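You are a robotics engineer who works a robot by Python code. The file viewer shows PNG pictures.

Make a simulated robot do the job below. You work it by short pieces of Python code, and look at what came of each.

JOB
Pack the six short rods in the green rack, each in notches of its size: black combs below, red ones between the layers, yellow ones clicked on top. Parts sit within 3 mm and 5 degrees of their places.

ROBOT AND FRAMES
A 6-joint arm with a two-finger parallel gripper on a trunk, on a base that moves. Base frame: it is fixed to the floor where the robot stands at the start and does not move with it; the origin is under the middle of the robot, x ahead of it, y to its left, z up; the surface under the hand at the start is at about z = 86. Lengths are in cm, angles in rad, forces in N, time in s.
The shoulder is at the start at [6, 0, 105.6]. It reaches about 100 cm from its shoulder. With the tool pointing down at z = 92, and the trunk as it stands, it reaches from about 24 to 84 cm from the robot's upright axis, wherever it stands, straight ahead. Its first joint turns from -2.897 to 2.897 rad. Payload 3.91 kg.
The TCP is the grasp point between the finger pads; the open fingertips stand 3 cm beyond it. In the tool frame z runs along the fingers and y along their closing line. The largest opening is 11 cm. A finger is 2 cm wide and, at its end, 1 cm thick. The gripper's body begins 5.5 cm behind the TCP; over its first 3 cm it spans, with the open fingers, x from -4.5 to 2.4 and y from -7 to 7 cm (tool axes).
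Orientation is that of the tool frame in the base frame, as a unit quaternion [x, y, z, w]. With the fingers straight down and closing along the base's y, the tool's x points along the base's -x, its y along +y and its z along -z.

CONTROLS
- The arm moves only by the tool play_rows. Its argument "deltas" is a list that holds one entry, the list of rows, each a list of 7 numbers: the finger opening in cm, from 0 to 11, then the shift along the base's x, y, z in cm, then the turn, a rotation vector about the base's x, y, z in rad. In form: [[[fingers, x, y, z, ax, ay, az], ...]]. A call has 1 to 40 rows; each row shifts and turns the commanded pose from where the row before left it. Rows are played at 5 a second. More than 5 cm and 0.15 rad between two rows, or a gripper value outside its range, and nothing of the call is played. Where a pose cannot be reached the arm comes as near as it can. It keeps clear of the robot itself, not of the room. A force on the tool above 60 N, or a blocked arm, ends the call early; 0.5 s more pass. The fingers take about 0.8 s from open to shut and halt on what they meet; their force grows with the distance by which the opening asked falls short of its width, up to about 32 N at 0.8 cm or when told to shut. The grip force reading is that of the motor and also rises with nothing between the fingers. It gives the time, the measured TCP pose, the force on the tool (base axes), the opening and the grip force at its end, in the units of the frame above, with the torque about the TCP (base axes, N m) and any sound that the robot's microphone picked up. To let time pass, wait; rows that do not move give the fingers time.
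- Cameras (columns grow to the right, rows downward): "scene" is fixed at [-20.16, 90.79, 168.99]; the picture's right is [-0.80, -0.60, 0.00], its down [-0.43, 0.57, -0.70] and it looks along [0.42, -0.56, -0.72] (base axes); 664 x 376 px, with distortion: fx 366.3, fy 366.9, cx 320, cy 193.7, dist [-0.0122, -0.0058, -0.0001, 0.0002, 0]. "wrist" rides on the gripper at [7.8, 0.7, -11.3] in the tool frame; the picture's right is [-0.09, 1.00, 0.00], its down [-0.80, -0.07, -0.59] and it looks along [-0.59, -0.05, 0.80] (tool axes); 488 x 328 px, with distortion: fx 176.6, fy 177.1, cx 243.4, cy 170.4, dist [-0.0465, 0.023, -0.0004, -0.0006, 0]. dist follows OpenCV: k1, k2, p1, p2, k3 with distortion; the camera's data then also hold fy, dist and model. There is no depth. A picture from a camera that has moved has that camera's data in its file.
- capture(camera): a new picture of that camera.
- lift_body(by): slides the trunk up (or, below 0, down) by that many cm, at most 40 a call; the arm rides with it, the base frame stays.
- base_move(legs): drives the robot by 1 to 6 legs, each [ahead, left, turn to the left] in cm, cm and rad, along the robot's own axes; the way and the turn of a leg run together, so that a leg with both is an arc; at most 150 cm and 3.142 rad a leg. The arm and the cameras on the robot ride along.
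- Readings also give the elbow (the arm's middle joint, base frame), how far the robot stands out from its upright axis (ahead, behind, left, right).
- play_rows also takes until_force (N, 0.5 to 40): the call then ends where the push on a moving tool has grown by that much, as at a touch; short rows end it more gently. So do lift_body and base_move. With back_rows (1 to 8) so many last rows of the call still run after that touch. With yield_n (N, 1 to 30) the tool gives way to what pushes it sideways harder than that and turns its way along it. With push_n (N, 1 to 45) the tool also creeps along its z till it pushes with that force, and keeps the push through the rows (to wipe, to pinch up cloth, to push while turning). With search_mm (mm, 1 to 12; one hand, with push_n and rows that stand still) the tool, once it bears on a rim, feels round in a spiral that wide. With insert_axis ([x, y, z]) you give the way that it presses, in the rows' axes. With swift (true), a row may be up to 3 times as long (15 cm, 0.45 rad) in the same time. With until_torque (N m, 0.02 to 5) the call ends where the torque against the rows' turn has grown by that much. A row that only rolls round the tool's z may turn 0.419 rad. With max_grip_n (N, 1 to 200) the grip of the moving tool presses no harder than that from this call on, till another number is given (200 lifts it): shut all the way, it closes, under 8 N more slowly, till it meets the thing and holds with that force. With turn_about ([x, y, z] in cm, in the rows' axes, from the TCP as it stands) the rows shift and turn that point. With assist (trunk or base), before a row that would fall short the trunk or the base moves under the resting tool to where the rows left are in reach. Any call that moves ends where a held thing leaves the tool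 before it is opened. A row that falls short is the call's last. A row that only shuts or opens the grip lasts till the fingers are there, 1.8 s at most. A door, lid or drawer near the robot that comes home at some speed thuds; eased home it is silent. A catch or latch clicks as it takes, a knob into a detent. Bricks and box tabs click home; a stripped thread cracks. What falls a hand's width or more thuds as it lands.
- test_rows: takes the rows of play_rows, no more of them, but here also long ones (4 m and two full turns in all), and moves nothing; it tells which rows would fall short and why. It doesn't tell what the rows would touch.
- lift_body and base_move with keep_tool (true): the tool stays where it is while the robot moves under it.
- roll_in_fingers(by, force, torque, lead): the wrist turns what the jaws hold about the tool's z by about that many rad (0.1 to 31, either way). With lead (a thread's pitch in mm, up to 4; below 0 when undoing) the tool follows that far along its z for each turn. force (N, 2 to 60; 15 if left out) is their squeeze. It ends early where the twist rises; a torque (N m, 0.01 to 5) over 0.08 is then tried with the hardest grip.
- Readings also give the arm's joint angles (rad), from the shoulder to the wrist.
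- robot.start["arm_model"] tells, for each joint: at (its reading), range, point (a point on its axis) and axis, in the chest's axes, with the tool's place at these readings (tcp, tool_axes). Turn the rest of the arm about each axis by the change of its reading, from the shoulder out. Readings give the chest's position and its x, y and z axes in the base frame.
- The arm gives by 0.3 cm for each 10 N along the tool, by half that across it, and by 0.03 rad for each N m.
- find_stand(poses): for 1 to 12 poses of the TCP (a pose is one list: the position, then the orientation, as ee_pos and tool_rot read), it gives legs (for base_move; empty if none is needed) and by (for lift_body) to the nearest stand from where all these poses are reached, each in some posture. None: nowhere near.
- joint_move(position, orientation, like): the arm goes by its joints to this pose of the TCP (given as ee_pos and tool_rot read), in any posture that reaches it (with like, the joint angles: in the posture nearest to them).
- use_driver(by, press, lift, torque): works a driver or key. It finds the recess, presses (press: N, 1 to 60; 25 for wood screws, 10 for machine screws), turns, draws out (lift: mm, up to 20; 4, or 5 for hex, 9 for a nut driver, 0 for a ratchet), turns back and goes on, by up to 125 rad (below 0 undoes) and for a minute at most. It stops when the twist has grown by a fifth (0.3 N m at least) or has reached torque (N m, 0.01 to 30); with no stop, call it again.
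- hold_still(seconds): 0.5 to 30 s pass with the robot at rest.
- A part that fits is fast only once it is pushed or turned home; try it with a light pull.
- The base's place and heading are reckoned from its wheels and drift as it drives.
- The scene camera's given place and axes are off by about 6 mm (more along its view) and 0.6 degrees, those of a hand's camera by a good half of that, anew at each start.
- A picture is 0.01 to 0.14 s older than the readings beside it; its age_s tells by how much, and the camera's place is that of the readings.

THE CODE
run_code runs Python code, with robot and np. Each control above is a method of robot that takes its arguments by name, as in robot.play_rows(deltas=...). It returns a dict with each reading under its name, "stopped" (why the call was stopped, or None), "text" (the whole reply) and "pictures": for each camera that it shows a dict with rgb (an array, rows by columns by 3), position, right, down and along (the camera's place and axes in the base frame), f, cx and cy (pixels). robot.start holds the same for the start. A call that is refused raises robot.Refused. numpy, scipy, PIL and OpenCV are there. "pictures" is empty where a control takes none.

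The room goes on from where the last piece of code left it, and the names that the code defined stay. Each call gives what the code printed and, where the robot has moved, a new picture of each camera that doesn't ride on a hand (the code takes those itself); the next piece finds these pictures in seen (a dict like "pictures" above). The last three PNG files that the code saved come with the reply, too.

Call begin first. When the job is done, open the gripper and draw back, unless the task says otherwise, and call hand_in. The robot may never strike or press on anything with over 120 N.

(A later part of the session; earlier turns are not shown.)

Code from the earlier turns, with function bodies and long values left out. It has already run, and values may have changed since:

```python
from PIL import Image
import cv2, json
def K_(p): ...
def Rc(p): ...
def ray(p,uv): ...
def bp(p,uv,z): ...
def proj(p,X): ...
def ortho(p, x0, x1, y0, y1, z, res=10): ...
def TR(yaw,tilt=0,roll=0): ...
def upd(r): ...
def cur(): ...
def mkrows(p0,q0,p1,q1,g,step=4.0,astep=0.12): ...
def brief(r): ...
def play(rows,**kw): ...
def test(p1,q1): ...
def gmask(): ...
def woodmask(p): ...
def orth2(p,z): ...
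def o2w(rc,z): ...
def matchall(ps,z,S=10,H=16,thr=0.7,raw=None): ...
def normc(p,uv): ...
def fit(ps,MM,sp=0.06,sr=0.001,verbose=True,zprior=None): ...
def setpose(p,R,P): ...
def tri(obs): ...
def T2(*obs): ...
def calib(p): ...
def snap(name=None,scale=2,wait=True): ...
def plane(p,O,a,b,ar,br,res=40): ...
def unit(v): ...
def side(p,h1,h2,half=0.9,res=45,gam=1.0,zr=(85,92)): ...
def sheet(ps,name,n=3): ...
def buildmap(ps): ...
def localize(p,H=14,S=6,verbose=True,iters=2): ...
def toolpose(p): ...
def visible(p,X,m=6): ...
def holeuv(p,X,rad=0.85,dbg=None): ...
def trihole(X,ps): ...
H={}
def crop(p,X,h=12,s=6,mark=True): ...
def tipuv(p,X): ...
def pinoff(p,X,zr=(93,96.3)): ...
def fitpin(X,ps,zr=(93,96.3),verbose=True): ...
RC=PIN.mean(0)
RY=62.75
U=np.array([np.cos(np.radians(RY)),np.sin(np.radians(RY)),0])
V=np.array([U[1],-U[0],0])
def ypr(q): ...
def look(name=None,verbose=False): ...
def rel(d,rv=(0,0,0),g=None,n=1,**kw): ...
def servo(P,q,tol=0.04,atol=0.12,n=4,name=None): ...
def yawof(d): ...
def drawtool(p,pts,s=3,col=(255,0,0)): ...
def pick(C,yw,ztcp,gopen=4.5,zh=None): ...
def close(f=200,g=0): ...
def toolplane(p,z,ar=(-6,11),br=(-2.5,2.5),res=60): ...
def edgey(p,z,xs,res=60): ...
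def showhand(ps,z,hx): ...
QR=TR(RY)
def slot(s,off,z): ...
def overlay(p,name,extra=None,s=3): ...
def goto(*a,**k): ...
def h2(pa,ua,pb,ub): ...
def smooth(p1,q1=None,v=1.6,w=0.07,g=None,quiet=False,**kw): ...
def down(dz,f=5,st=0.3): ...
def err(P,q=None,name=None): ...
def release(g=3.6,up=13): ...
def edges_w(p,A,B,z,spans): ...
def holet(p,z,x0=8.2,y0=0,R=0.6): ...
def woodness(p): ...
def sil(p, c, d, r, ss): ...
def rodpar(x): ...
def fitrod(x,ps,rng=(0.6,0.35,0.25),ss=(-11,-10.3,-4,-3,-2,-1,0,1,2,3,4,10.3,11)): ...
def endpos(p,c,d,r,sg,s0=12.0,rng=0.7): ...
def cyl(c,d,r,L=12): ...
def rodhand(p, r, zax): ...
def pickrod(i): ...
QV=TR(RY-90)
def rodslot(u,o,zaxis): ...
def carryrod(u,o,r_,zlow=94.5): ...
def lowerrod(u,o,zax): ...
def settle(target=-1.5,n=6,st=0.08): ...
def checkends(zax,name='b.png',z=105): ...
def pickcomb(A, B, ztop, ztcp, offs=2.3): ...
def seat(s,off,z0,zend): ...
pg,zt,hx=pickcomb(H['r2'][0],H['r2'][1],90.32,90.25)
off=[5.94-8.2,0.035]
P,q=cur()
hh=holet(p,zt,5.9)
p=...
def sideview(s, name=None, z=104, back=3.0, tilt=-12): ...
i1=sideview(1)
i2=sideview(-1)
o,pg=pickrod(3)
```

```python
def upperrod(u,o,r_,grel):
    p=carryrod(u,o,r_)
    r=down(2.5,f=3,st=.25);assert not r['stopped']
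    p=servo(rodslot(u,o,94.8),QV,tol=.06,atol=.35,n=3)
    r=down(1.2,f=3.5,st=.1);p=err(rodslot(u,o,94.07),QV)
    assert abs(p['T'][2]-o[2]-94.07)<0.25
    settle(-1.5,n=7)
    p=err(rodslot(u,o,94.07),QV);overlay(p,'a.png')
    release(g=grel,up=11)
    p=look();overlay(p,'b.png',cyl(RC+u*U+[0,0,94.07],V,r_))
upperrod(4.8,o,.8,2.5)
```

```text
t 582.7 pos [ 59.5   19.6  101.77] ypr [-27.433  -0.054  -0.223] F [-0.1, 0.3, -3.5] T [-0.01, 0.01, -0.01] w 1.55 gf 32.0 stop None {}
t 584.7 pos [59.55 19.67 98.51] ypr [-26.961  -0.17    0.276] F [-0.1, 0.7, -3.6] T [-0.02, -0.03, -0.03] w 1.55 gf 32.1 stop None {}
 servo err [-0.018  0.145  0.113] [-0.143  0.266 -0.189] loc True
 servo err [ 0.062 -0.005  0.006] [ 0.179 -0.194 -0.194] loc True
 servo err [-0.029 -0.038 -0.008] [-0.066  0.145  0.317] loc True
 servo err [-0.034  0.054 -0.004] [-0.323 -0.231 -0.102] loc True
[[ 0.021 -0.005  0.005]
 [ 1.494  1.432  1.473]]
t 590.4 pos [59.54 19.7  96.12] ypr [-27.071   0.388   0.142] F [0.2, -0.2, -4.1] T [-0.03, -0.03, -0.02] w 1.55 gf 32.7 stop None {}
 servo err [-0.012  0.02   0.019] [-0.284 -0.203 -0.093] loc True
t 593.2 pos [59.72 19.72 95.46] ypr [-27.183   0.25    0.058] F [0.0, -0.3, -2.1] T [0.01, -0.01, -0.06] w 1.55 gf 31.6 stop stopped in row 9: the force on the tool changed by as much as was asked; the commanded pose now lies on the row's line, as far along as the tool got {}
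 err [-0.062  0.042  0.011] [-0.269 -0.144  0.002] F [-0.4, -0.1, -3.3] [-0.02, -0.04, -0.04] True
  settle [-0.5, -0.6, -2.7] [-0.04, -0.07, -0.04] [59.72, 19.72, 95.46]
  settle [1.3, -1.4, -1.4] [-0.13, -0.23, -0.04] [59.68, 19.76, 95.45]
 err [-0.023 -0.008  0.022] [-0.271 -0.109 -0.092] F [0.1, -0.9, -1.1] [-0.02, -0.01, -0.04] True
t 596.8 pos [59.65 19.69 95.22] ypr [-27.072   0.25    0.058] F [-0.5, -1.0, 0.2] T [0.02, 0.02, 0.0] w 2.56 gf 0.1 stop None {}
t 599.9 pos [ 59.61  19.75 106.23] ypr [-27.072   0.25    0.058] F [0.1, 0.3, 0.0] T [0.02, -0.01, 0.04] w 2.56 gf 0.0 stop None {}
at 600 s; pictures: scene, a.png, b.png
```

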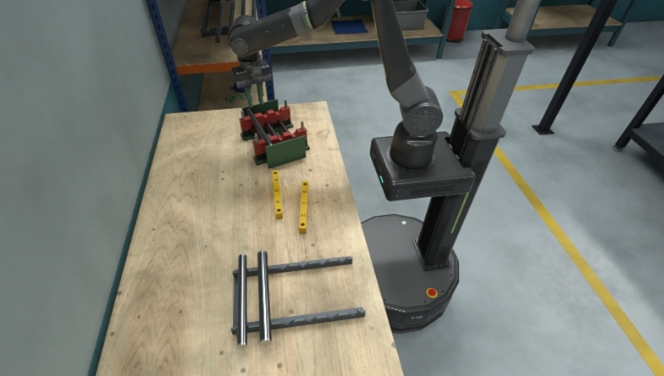

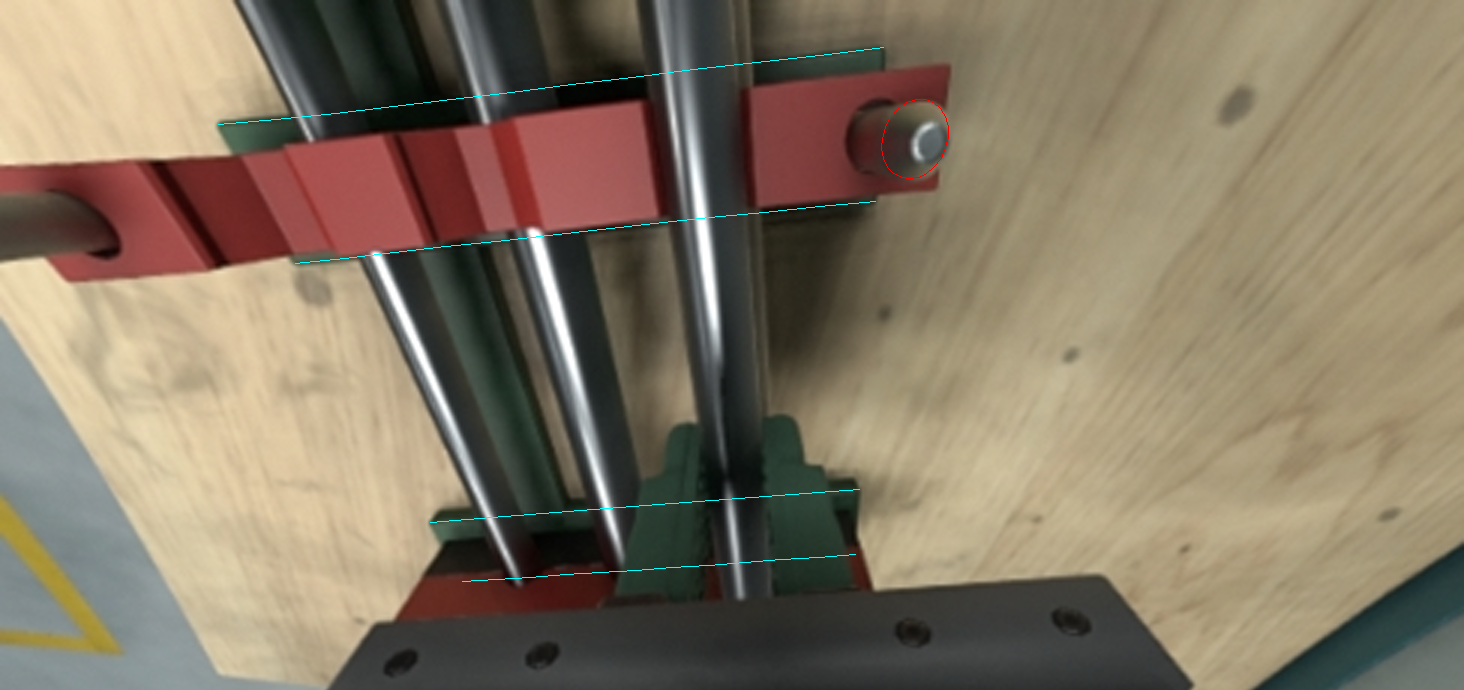

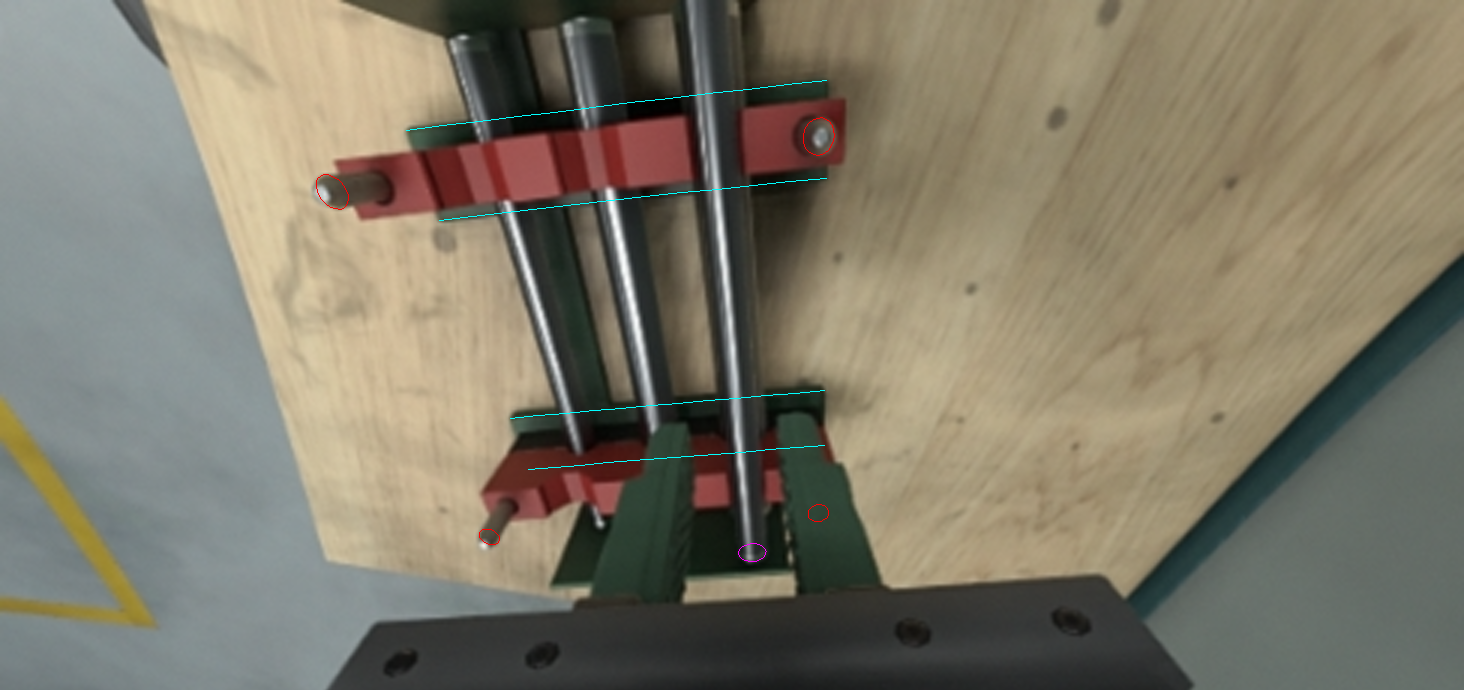

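```python
goto([32,44,106],TR(-35),quiet=True)
o,pg=pickrod(4)
```

```text
servo err [-0.078  0.117  0.075] [ 0.136 -0.393 -0.163] loc True
 servo err [-0.002 -0.043  0.076] [-0.056 -0.005 -0.155] loc True
t 610.8 pos [17.29 64.02 90.2 ] ypr [-45.028   0.106  -0.044] F [0.2, 0.5, -0.4] T [-0.03, -0.03, 0.02] w 4.23 gf 0.1 stop None {}
 servo err [-0.095 -0.002 -0.048] [-0.061 -0.005 -0.162] loc True
 servo err [ 0.021 -0.012  0.005] [0.022 0.021 0.373] loc True
t 614.1 pos [17.19 63.95 90.11] ypr [-45.389  -0.088  -0.211] F [0.0, -1.1, 0.4] T [0.03, 0.01, 0.0] w 2.55 gf 32.3 stop None {}
rod centre in tool [-0.033  0.062  1.211] [-45.473  -0.163  -0.201]
t 616.0 pos [17.15 64.19 92.14] ypr [-45.434  -0.089  -0.212] F [-0.4, -0.7, -10.0] T [-0.02, 0.02, 0.0] w 2.55 gf 31.9 stop None {}
t 618.0 pos [17.1  64.19 92.14] ypr [-45.434  -0.089  -0.212] F [0.0, -0.3, -9.9] T [0.01, 0.01, 0.02] w 2.55 gf 31.4 stop None {}
[[ 0.033  0.036 -0.02 ]
 [ 2.553  2.464  2.481]]
[[ 0.024  0.008 -0.002]
 [ 2.567  2.554  2.546]]
at 619 s; pictures: scene, a.png
```

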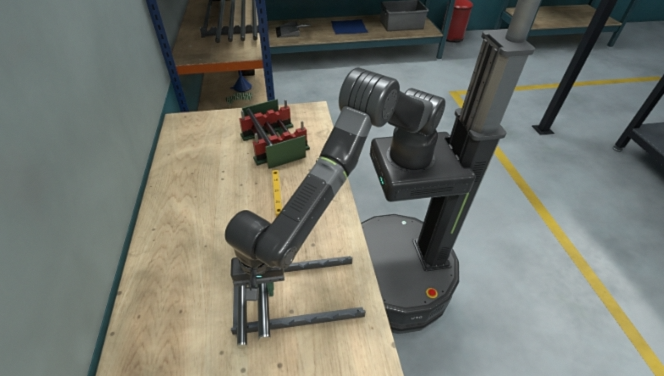

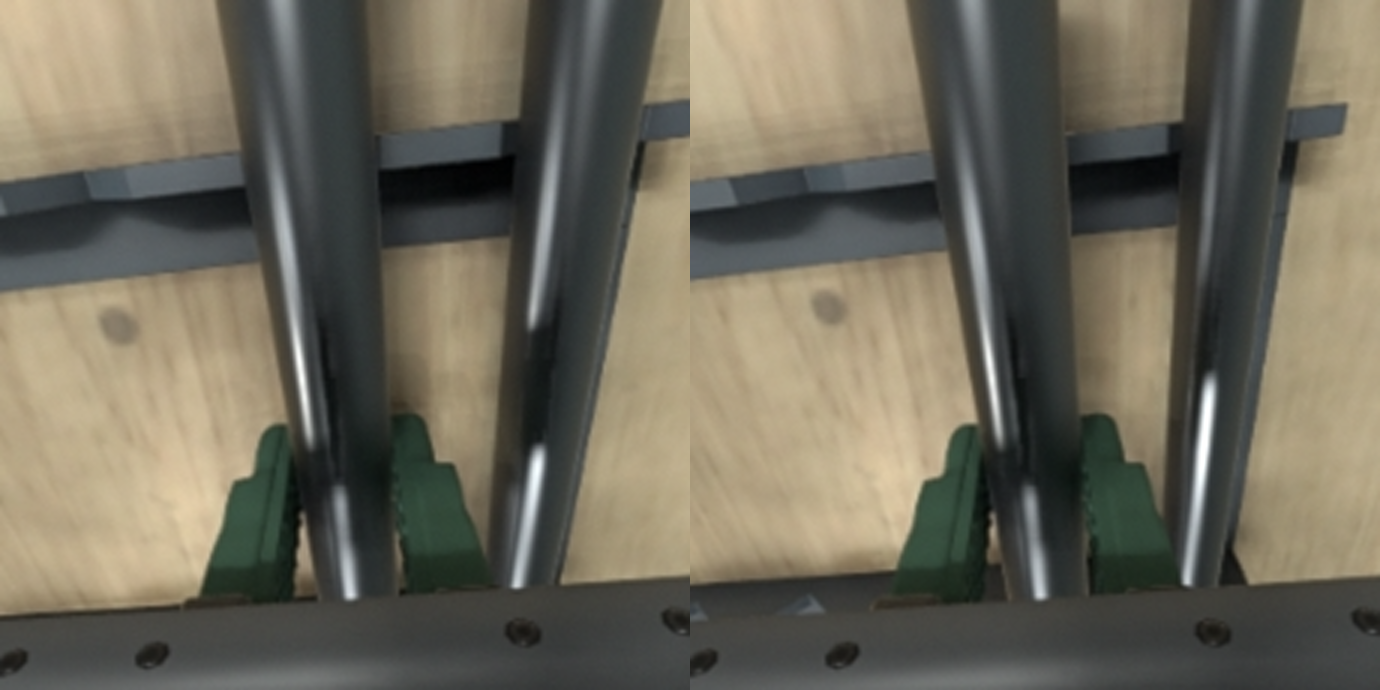

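```python
upperrod(-4.8,o,1.3,3.5)
goto([34,46,106],TR(-35),quiet=True)
o,pg=pickrod(5)
```

```text
t 632.4 pos [ 55.14  11.1  101.79] ypr [-27.294   0.219   0.418] F [-0.4, 0.2, -10.0] T [0.01, -0.03, 0.01] w 2.55 gf 31.8 stop None {}
t 634.4 pos [55.1  11.05 98.57] ypr [-27.294  -0.192  -0.307] F [0.0, 0.0, -9.8] T [0.03, 0.05, 0.02] w 2.55 gf 31.1 stop None {}
 servo err [0.06  0.09  0.063] [0.228 0.037 0.049] loc True
 servo err [ 0.007 -0.014  0.018] [0.225 0.01  0.045] loc True
[[ 0.03   0.018 -0.031]
 [ 2.588  2.599  2.55 ]]
t 638.2 pos [55.09 11.23 96.15] ypr [-27.183  -0.054  -0.223] F [-0.1, 0.0, -10.1] T [0.03, 0.03, 0.02] w 2.55 gf 32.3 stop None {}
 servo err [-0.027 -0.023 -0.028] [0.204 0.016 0.053] loc True
t 641.0 pos [55.05 11.24 95.25] ypr [-27.183  -0.192  -0.307] F [0.8, 0.3, -10.2] T [0.0, -0.03, -0.01] w 2.55 gf 32.1 stop stopped in row 9: the force on the tool changed by as much as was asked; the commanded pose now lies on the row's line, as far along as the tool got {}
 err [-0.007 -0.001 -0.038] [0.243 0.027 0.023] F [-0.5, 0.0, -9.9] [0.0, -0.02, 0.0] True
  settle [-0.1, 0.5, -9.2] [0.01, 0.02, -0.01] [55.06, 11.25, 95.26]
  settle [0.1, 0.8, -9.8] [0.03, 0.04, -0.06] [55.1, 11.23, 95.2]
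  settle [-0.9, 1.5, -5.2] [0.01, 0.01, -0.08] [55.06, 11.2, 95.4]
  settle [0.1, 1.8, -4.6] [0.03, -0.01, -0.08] [55.07, 11.2, 95.4]
  settle [-1.1, 1.0, -1.5] [0.01, 0.03, -0.05] [55.07, 11.2, 95.4]
  settle [0.7, -1.3, 2.7] [0.0, 0.01, -0.07] [55.07, 11.2, 95.4]
 err [-0.021 -0.027  0.028] [0.287 0.032 0.128] F [2.2, -1.3, 2.6] [-0.06, 0.03, -0.08] True
t 648.7 pos [55.06 11.21 95.39] ypr [-27.294  -0.108  -0.445] F [-0.1, -0.3, 0.3] T [-0.03, 0.02, 0.02] w 3.48 gf 0.0 stop None {}
t 652.0 pos [ 55.08  11.25 105.86] ypr [-27.294  -0.081  -0.334] F [-0.3, -0.8, 0.3] T [0.01, -0.02, -0.01] w 3.48 gf 0.0 stop None {}
 servo err [-0.051  0.014 -0.065] [0.146 0.206 0.028] loc True
t 662.4 pos [21.04 67.58 90.09] ypr [-45.178   0.212  -0.088] F [-0.2, 0.1, -0.1] T [-0.02, 0.03, 0.0] w 3.75 gf 0.1 stop None {}
 servo err [-0.04   0.067 -0.077] [-0.09  -0.129 -0.009] loc True
t 664.4 pos [20.87 67.56 90.01] ypr [-45.54    0.061  -0.15 ] F [-1.1, -0.6, 0.2] T [0.0, 0.02, 0.05] w 2.17 gf 31.8 stop None {}
rod centre in tool [0.064 0.062 1.224] [-45.559   0.109  -0.037]
t 666.2 pos [21.02 67.54 92.  ] ypr [-45.645   0.256   0.017] F [0.0, -0.3, -6.8] T [-0.03, -0.06, 0.01] w 2.17 gf 31.6 stop None {}
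t 668.2 pos [21.02 67.54 91.97] ypr [-45.645   0.211  -0.089] F [0.3, -0.2, -7.1] T [0.01, -0.02, 0.03] w 2.17 gf 31.6 stop None {}
[[ 0.14   0.119 -0.092]
 [ 2.342  2.31   1.99 ]]
[[ 0.075  0.059 -0.051]
 [ 2.221  2.23   2.051]]
at 669 s; pictures: scene, b.png, a.png
```

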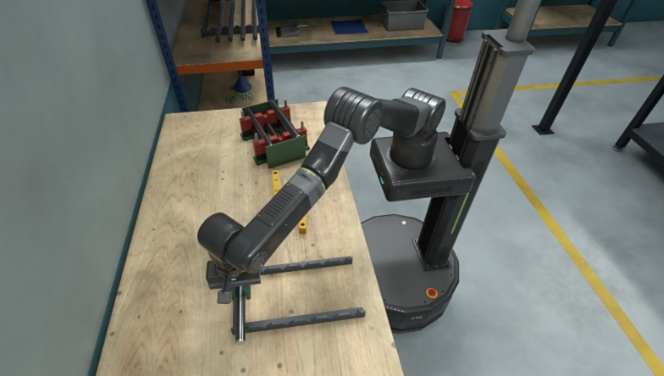

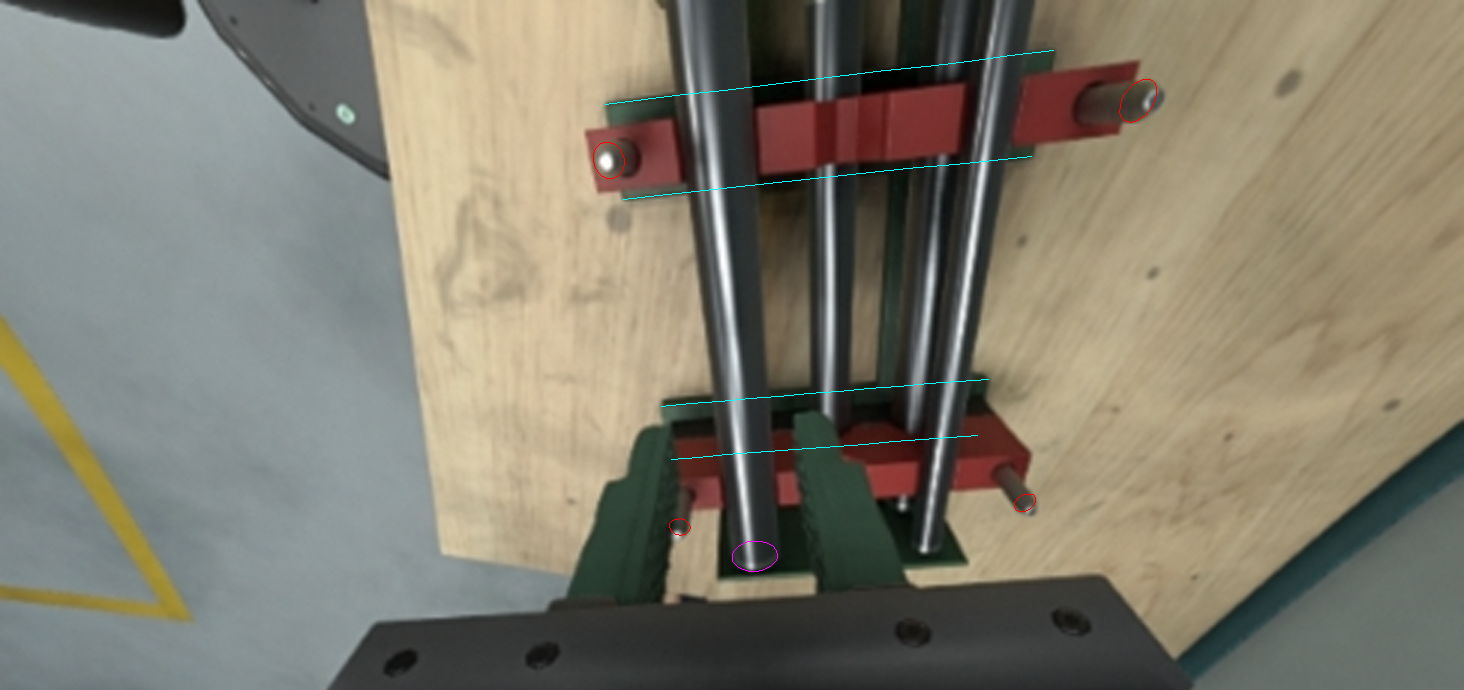

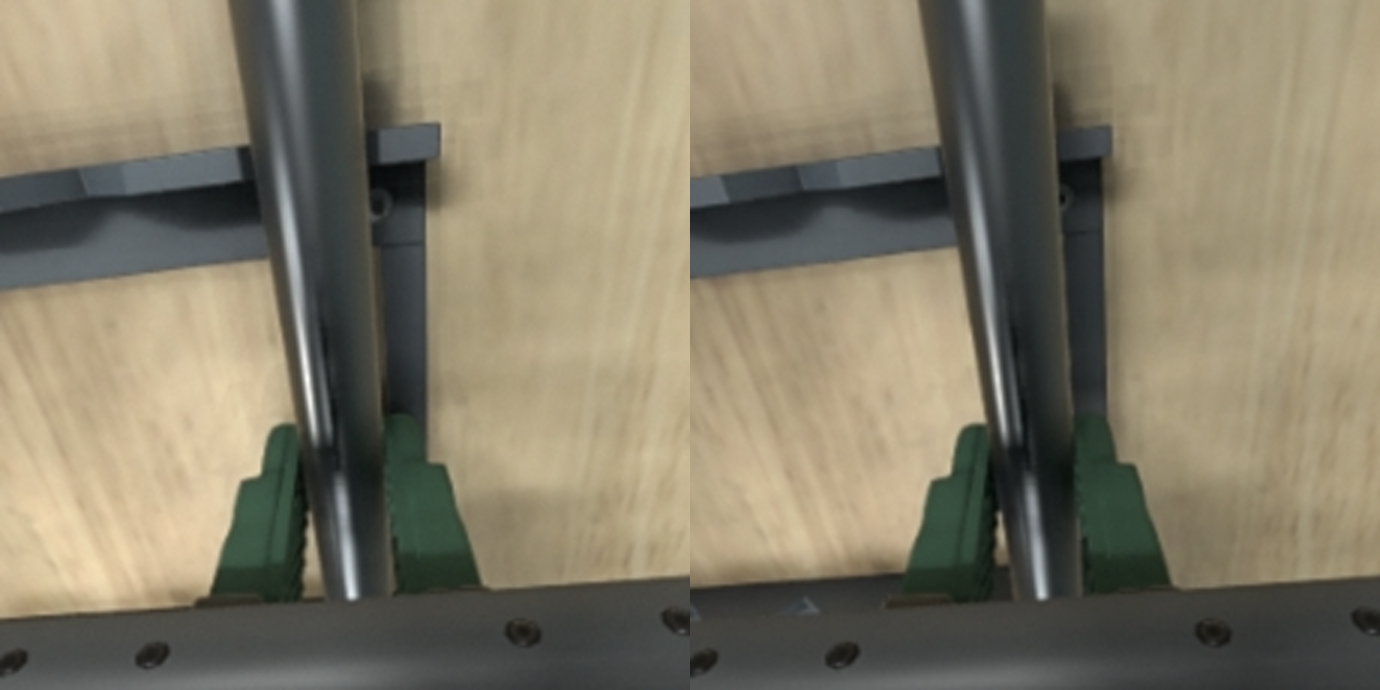

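```python
upperrod(0,o,1.1,3.0)
checkends(94.07,'c.png',z=106)
```

```text
t 682.6 pos [ 57.36  15.41 101.9 ] ypr [-26.823   0.281  -0.303] F [-0.5, 0.0, -7.1] T [0.02, 0.0, 0.01] w 2.17 gf 32.2 stop None {}
t 684.7 pos [57.42 15.47 98.51] ypr [-27.405   0.166   0.195] F [0.0, -1.2, -7.4] T [0.02, 0.01, 0.02] w 2.17 gf 32.1 stop None {}
 servo err [-0.051  0.012  0.075] [-0.243 -0.019  0.206] loc True
 servo err [-0.084  0.044 -0.035] [-0.269 -0.026  0.207] loc True
 servo err [ 0.072 -0.055  0.054] [0.198 0.216 0.206] loc True
 servo err [ 0.006 -0.002  0.031] [ 0.283  0.168 -0.281] loc True
[[ 0.016  0.    -0.086]
 [ 2.15   2.159  2.066]]
t 690.8 pos [57.47 15.52 95.94] ypr [-26.96   -0.165  -0.196] F [-0.3, 1.0, -7.4] T [-0.02, 0.0, 0.0] w 2.17 gf 31.4 stop None {}
 servo err [-0.058  0.023  0.029] [ 0.154  0.126 -0.303] loc True
t 693.8 pos [57.54 15.48 95.37] ypr [-27.183   0.196  -0.165] F [-0.1, 0.1, -7.2] T [0.0, 0.02, -0.02] w 2.17 gf 32.3 stop stopped in row 10: the force on the tool changed by as much as was asked; the commanded pose now lies on the row's line, as far along as the tool got {}
 err [-0.104  0.025 -0.073] [ 0.049 -0.18  -0.007] F [-0.1, 0.2, -6.8] [-0.01, 0.01, 0.03] True
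  settle [-0.1, -0.5, -6.4] [0.02, 0.0, 0.01] [57.53, 15.48, 95.38]
  settle [-0.2, 1.1, -4.6] [0.03, 0.0, -0.09] [57.48, 15.48, 95.36]
  settle [-1.5, 1.6, -0.5] [0.0, -0.01, -0.25] [57.5, 15.48, 95.35]
 err [-0.059 -0.012 -0.044] [ 0.064 -0.154  0.035] F [-0.7, 1.7, -0.6] [0.0, -0.01, -0.21] True
t 699.3 pos [57.51 15.51 95.32] ypr [-27.295   0.169  -0.277] F [-0.4, -0.4, -0.5] T [-0.01, -0.01, 0.01] w 2.98 gf 0.0 stop None {}
t 702.6 pos [ 57.51  15.43 106.34] ypr [-27.295   0.169  -0.277] F [-0.6, -0.4, 0.4] T [0.01, 0.0, 0.01] w 2.98 gf 0.1 stop None {}
at 709 s; pictures: scene, a.png, b.png, c.png
```

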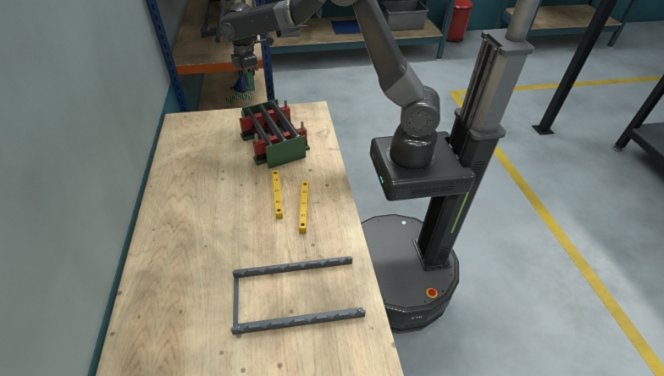

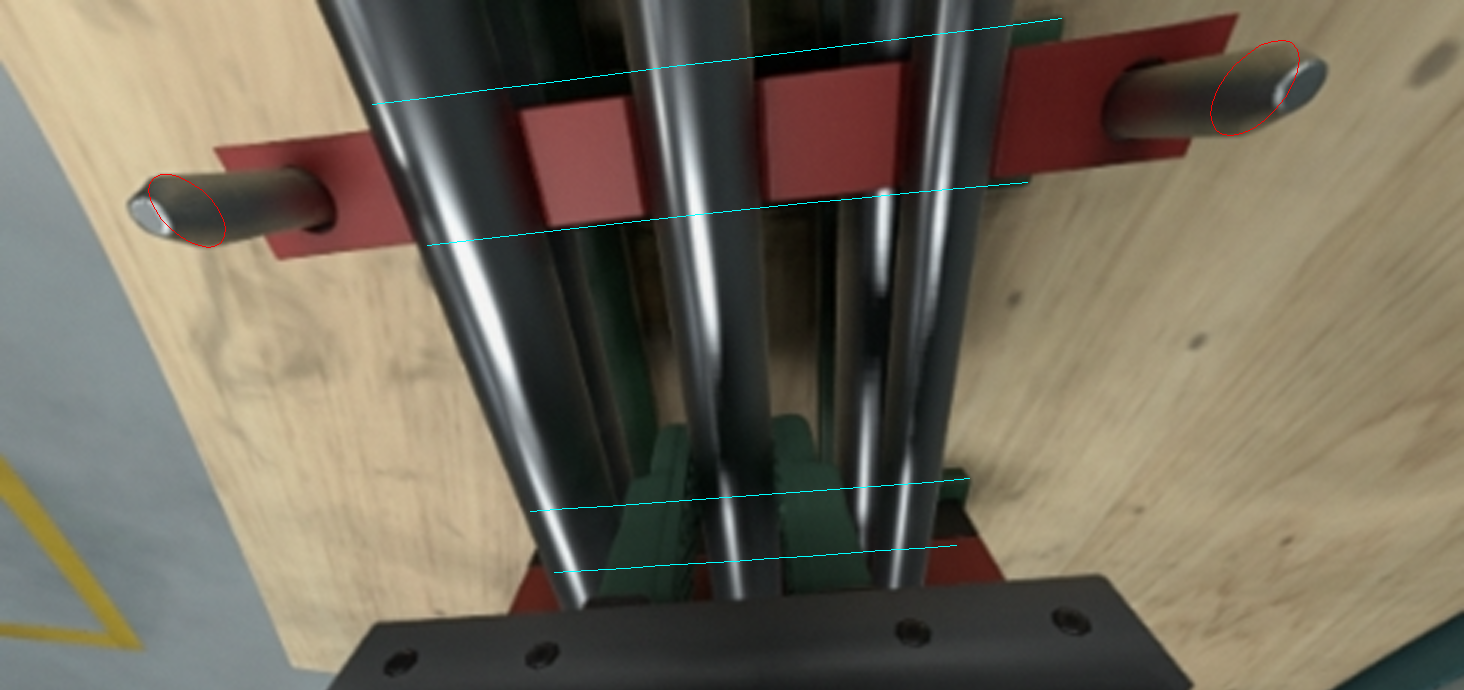

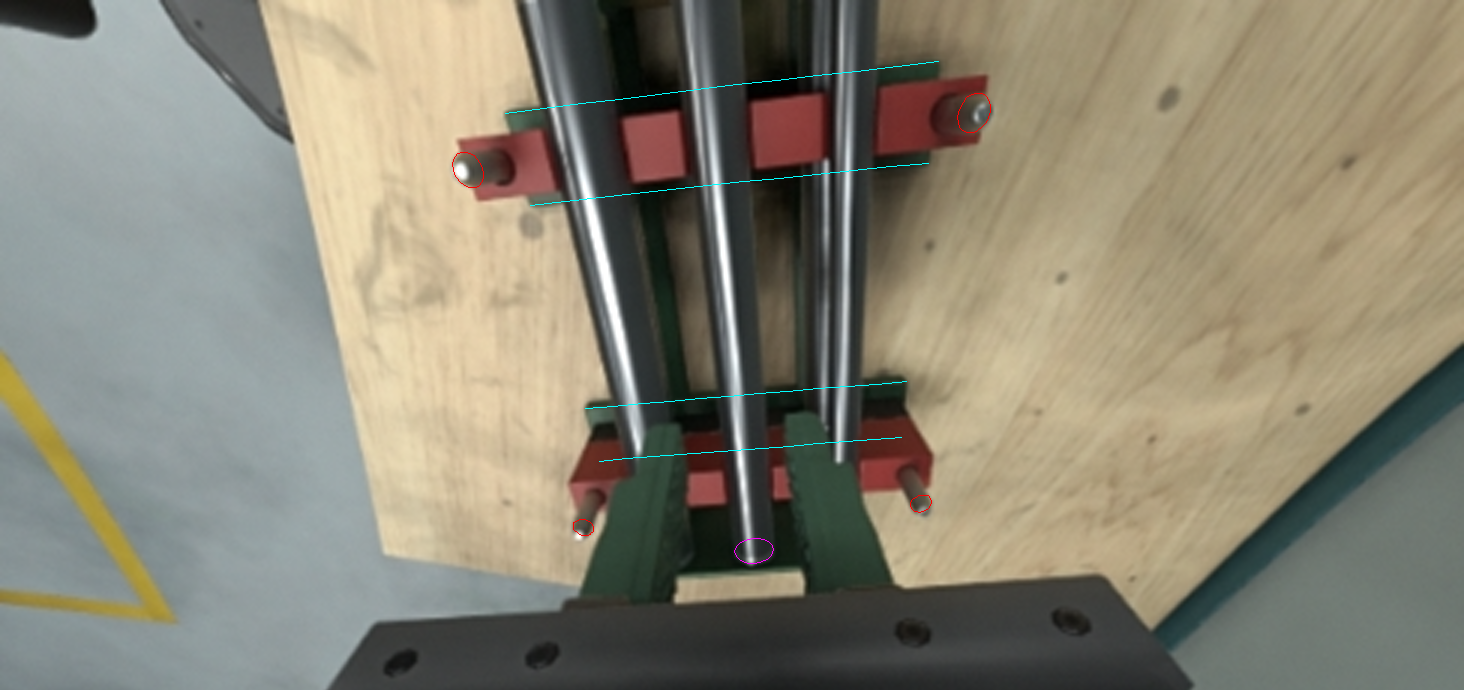

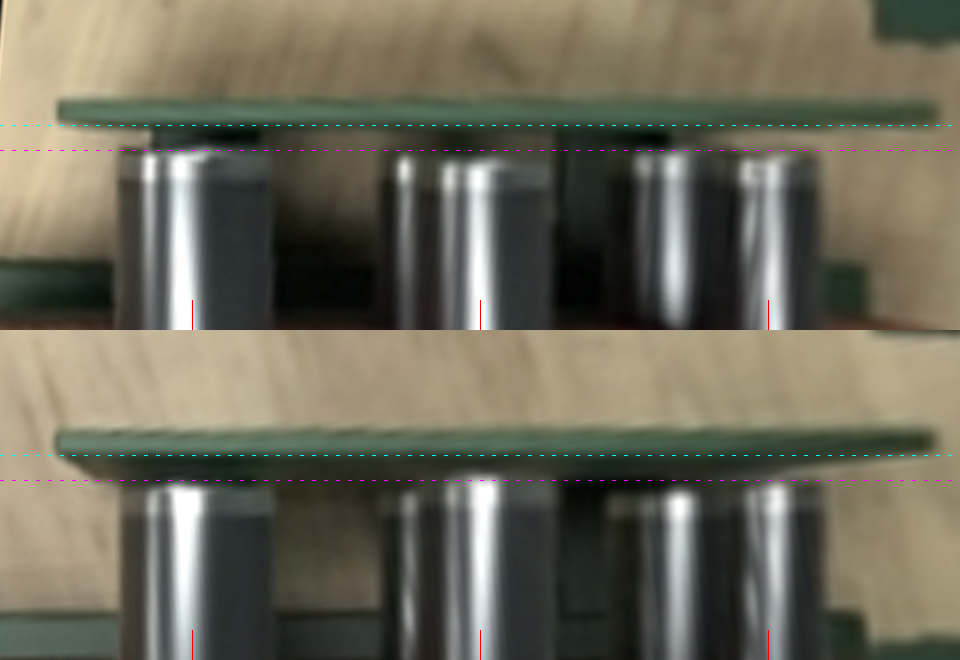

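```python
goto([45,32,108],TR(10),quiet=True)
pg,zt,hx=pickcomb(H['y1'][1],H['y1'][0],88.5,89.62)
```

```text
grip at [36.694 36.91  88.507] -44.88540110247887
 servo err [0.006 0.162 0.228] [ 0.255  0.444 -0.104] loc True
 servo err [ 0.015 -0.009 -0.012] [-0.088  0.1   -0.114] loc True
hole check [-0.009  0.016  0.   ]
t 720.2 pos [36.74 37.07 89.55] ypr [-44.667  -0.044  -0.106] F [-0.4, -1.0, 0.0] T [-0.01, 0.0, -0.02] w 4.16 gf 0.2 stop None {}
 servo err [-0.024  0.022  0.029] [-0.05   0.111 -0.105] loc True
t 722.6 pos [36.82 37.01 89.66] ypr [-45.178  -0.044  -0.106] F [0.2, 0.6, 0.6] T [0.05, -0.01, 0.0] w 1.91 gf 32.2 stop None {}
[36.766 36.924 89.532] [-45.153  -0.001  -0.017]
t 724.2 pos [36.84 37.05 91.14] ypr [-45.178  -0.044  -0.106] F [1.4, 0.3, -1.3] T [-0.02, 0.02, -0.03] w 1.91 gf 32.3 stop None {}
1.0316315876503808 [5.9  0.06] [5.91 0.07]
[[ 6.8   -0.921  1.06   0.069  1.981]
 [ 4.6   -0.926  1.031  0.052  1.957]]
at 725 s; pictures: scene, a.png
```

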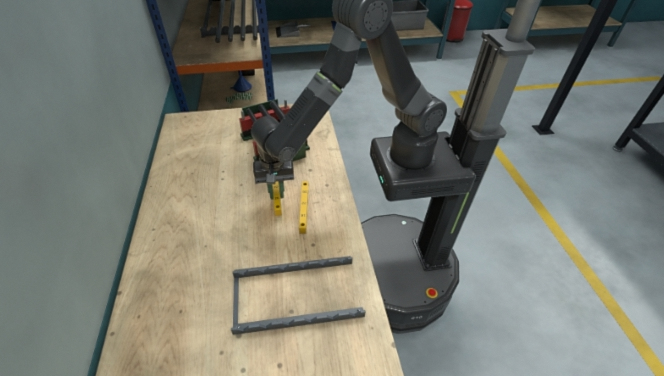

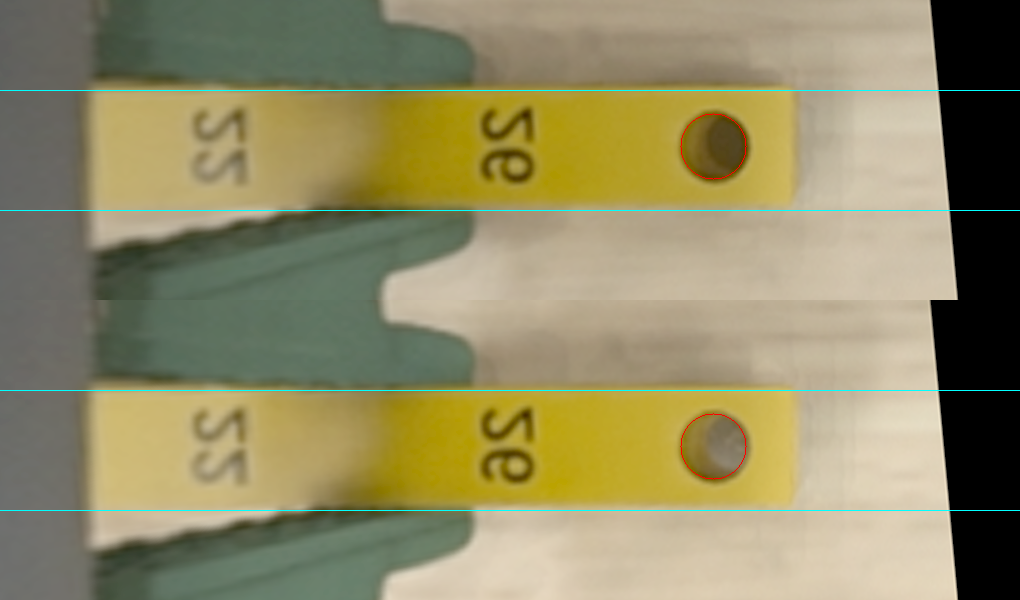

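```python
off=[5.905-8.2,0.06]
P,q=cur();smooth([P[0],P[1],93.5],quiet=True);smooth([43,42,93.5],quiet=True);smooth([43,42,93.5],QR,quiet=True)
smooth([50,38,103],QR,quiet=True);smooth(slot(1,off,102.8),QR);smooth(slot(1,off,102.2),QR)
p=servo(slot(1,off,102.2),QR,tol=0.05,atol=0.27,n=5);overlay(p,'a.png')
hh=holet(p,zt,5.9);print(hh)
r=down(2.5,f=4);p=err(slot(1,off,99.7))
if not r['stopped']:
    r=down(2.6,f=4,st=.12);print(r['text']);p=err(slot(1,off,97.65))
overlay(p,'b.png')
```

```text
t 742.6 pos [ 63.15   9.98 102.98] ypr [62.674  0.06  -0.098] F [-0.6, -0.1, -0.3] T [0.01, 0.02, -0.02] w 1.91 gf 32.1 stop None {}
t 743.6 pos [ 63.     9.99 102.23] ypr [62.674  0.06  -0.098] F [-0.6, -0.4, -0.9] T [-0.02, 0.01, 0.01] w 1.91 gf 32.0 stop None {}
 servo err [0.019 0.097 0.052] [0.013 0.04  0.13 ] loc True
 servo err [0.024 0.053 0.066] [0.008 0.041 0.131] loc True
 servo err [ 0.039  0.003 -0.009] [-0.002  0.071  0.129] loc True
[5.92 0.05]
t 747.9 pos [62.94 10.01 99.78] ypr [62.674  0.06  -0.098] F [-0.2, 0.2, -1.3] T [-0.01, 0.0, -0.02] w 1.91 gf 32.3 stop None {}
 err [ 0.029  0.013 -0.077] [-0.06   0.119  0.112] F [0.5, -0.2, -0.9] [-0.02, 0.03, 0.0] True
t 752.9 pos [62.91 10.04 97.86] ypr [62.674  0.     0.   ] F [-2.6, 1.4, 0.2] T [0.06, 0.03, 0.04] w 1.91 gf 32.2 stop stopped in row 20: the force on the tool changed by as much as was asked; the commanded pose now lies on the row's line, as far along as the tool got {'heard': 'snap'}
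time: 752.9
ee_pos: [62.91, 10.04, 97.86]
tool_rot: [-0.52, 0.854, 0.0, 0.0]
force: [-2.6, 1.4, 0.2]
ft_torque: [0.06, 0.03, 0.04]
grip_width: 1.91
grasp_force: 32.2
joint angles: [0.354, 0.698, 0.0, 1.431, 0.0, 1.011, -0.663]
elbow: [34.87, 3.99, 141.67]
joints allow a turn about the tool's z of: [3.665, -2.269]
trunk travel left (down, up): [-47.1, 6.9]
robot x, y, heading: [8.76, -9.52, 0.787]
stands out: [60.0, 28.0, 28.0, 30.2]
chest position: [8.96, -9.85, 105.54]
chest axes: [[0.7062, 0.708, -0.0012], [-0.708, 0.7062, 0.0005], [0.0012, 0.0004, 1.0]]
heard: snap
stopped in row 20: the force on the tool changed by as much as was asked; the commanded pose now lies on the row's line, as far along as the tool got
 err [ 0.067 -0.007 -0.125] [-0.11   0.045  0.102] F [-2.5, 0.2, -0.2] [0.01, 0.03, 0.02] True
at 753 s; pictures: scene, a.png, b.png
```

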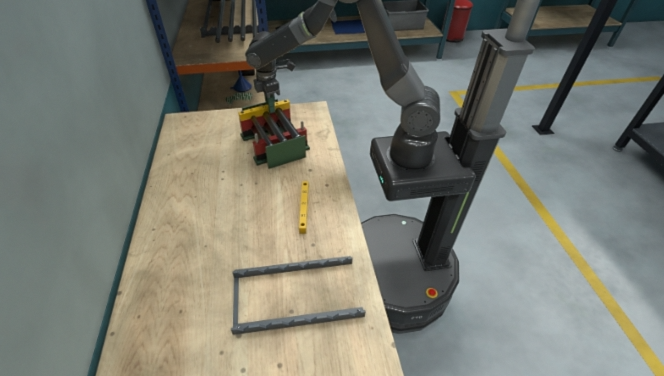

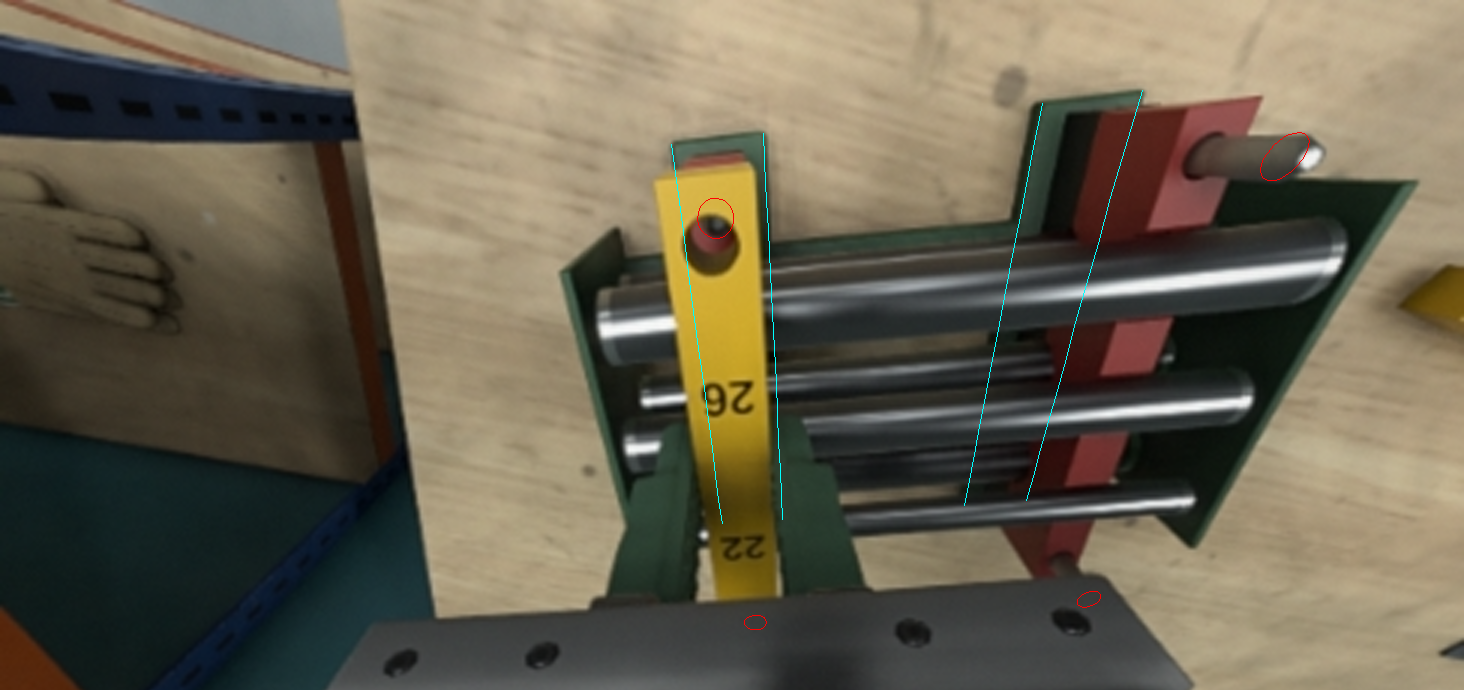

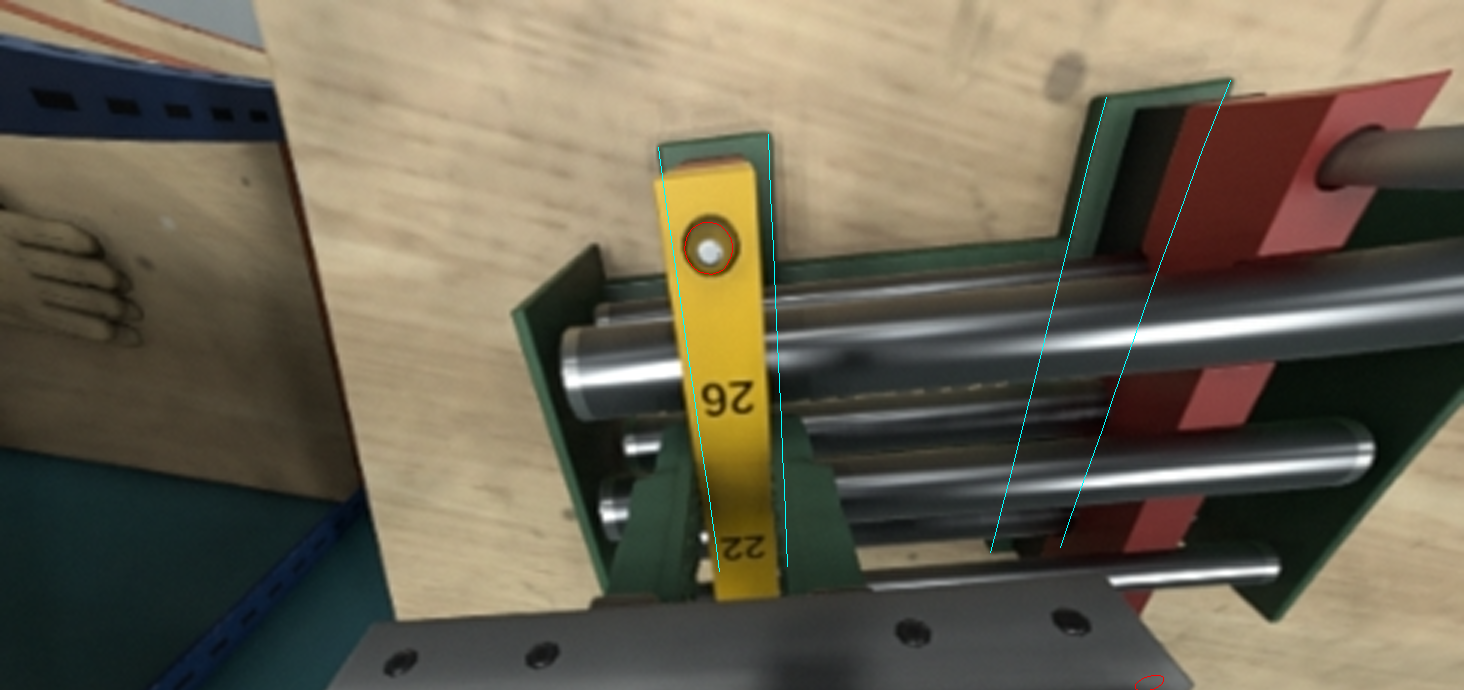

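```python
def pushtest(s,off,fmax=14,pull=-6):
    for i in range(10):
        r=rel([0,0,-0.1]);h=r.get('heard');r=upd(robot.hold_still(seconds=0.5));print(' push',r['force'],r['ft_torque'],r['ee_pos'],h,r.get('heard'))
        if r['force'][2]>fmax:break
    p=err(slot(s,off,97.65));print(holet(p,zt,5.9))
    for i in range(14):
        r=rel([0,0,0.1]);h=r.get('heard');r=upd(robot.hold_still(seconds=0.5));print(' pull',r['force'],r['ft_torque'],r['ee_pos'],h,r.get('heard'))
        if r['force'][2]<pull:break
    p=err(slot(s,off,97.65));print(holet(p,zt,5.9))
    settle(-1.0,n=6)
    return p
p=pushtest(1,off)
```

```text
push [-1.0, 1.1, 1.9] [0.05, 0.06, -0.01] [62.91, 10.04, 97.86] None None
 push [-0.6, 1.0, 4.6] [0.01, 0.09, 0.02] [62.91, 10.04, 97.86] None None
 push [-1.4, 1.6, 7.4] [0.04, 0.09, -0.05] [62.91, 10.04, 97.86] None None
 push [-2.4, 1.9, 9.7] [0.02, 0.13, -0.04] [62.91, 10.03, 97.86] None None
 push [-1.2, 1.0, 11.7] [0.01, 0.16, -0.05] [62.91, 10.03, 97.86] None None
 push [-2.3, 1.9, 13.5] [0.28, 0.01, 0.1] [62.9, 10.04, 97.86] None None
 push [-2.0, 0.1, 15.4] [-0.14, 0.23, -0.15] [62.9, 10.03, 97.85] None None
 err [ 0.059 -0.017 -0.119] [-0.169  0.132  0.121] F [-2.1, 1.4, 15.7] [0.34, -0.04, 0.02] True
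[5.9  0.05]
 pull [-2.6, -1.1, 17.4] [0.3, -0.03, -0.01] [62.9, 10.03, 97.85] None None
 pull [-2.5, 0.0, 13.7] [0.08, 0.07, -0.07] [62.9, 10.03, 97.85] None None
 pull [-1.7, 0.7, 9.3] [0.09, 0.04, -0.06] [62.9, 10.03, 97.85] None None
 pull [-2.0, 1.6, 8.0] [0.07, 0.04, 0.0] [62.9, 10.03, 97.85] None None
 pull [-2.6, 1.2, 6.2] [0.09, 0.03, 0.0] [62.9, 10.03, 97.85] None None
 pull [-1.3, 1.6, 2.1] [0.14, -0.04, -0.03] [62.9, 10.03, 97.86] None None
 pull [-1.5, 1.6, 0.3] [0.07, -0.05, -0.03] [62.9, 10.03, 97.86] None None
 pull [-1.3, 0.8, -3.4] [0.12, -0.03, -0.01] [62.91, 10.03, 97.86] None None
 pull [-2.6, 0.7, -7.8] [0.04, -0.02, -0.03] [62.91, 10.03, 97.86] None None
 err [ 0.056 -0.018 -0.118] [-0.151  0.095  0.141] F [-2.6, 0.8, -6.0] [0.14, 0.0, -0.03] True
[5.9  0.05]
  settle [-1.5, 3.0, -6.8] [0.12, -0.03, 0.07] [62.91, 10.03, 97.86]
  settle [-2.8, 0.7, -3.5] [0.12, -0.11, 0.01] [62.91, 10.03, 97.86]
  settle [-3.5, 0.8, -0.9] [0.11, -0.01, 0.0] [62.91, 10.03, 97.86]
at 770 s; pictures: scene
```

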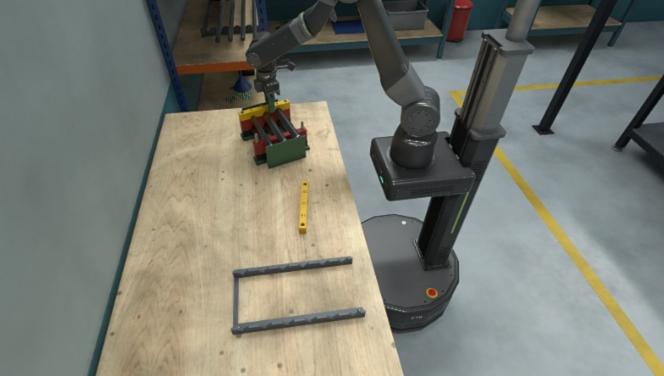

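```python
release(up=10);p=look();overlay(p,'b.png')
goto([44,28,108],TR(95),quiet=True)
pg,zt,hx=pickcomb(H['y2'][1],H['y2'][0],88.5,89.62)
```

```text
t 771.4 pos [63.   10.03 97.95] ypr [63.185 -0.098 -0.06 ] F [-0.7, 0.8, 0.8] T [0.01, 0.02, 0.02] w 3.63 gf 0.0 stop None {}
t 774.8 pos [ 62.99  10.12 107.8 ] ypr [63.185 -0.255 -0.022] F [-0.3, 0.0, 0.3] T [0.0, -0.01, -0.02] w 3.63 gf 0.0 stop None {}
grip at [29.648 32.605 88.505] 125.99724045378608
 servo err [-0.188 -0.011 -0.042] [-0.027 -0.339 -0.171] loc True
 servo err [-0.009  0.022  0.021] [-0.266  0.079 -0.169] loc True
hole check [ 0.014 -0.014  0.   ]
t 785.4 pos [29.41 32.64 89.6 ] ypr [126.101  -0.104  -0.204] F [-0.3, -0.4, -0.2] T [0.01, -0.02, 0.01] w 4.21 gf 0.1 stop None {}
 servo err [ 0.059  0.022 -0.044] [-0.245  0.097 -0.148] loc True
t 787.8 pos [29.4  32.67 89.61] ypr [126.101  -0.052  -0.102] F [-0.5, -0.2, -0.1] T [-0.02, 0.0, 0.02] w 1.92 gf 31.7 stop None {}
[29.598 32.613 89.657] [126.213  -0.07   -0.086]
t 789.4 pos [29.46 32.62 91.19] ypr [126.255  -0.052  -0.102] F [-0.6, 0.2, -0.1] T [-0.01, -0.03, 0.02] w 1.92 gf 31.8 stop None {}
1.157406955882621 [5.87 0.07] [5.87 0.07]
[[ 6.8   -0.937  1.073  0.068  2.01 ]
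 [ 4.6   -0.921  1.051  0.065  1.973]]
at 790 s; pictures: scene, b.png, a.png
```

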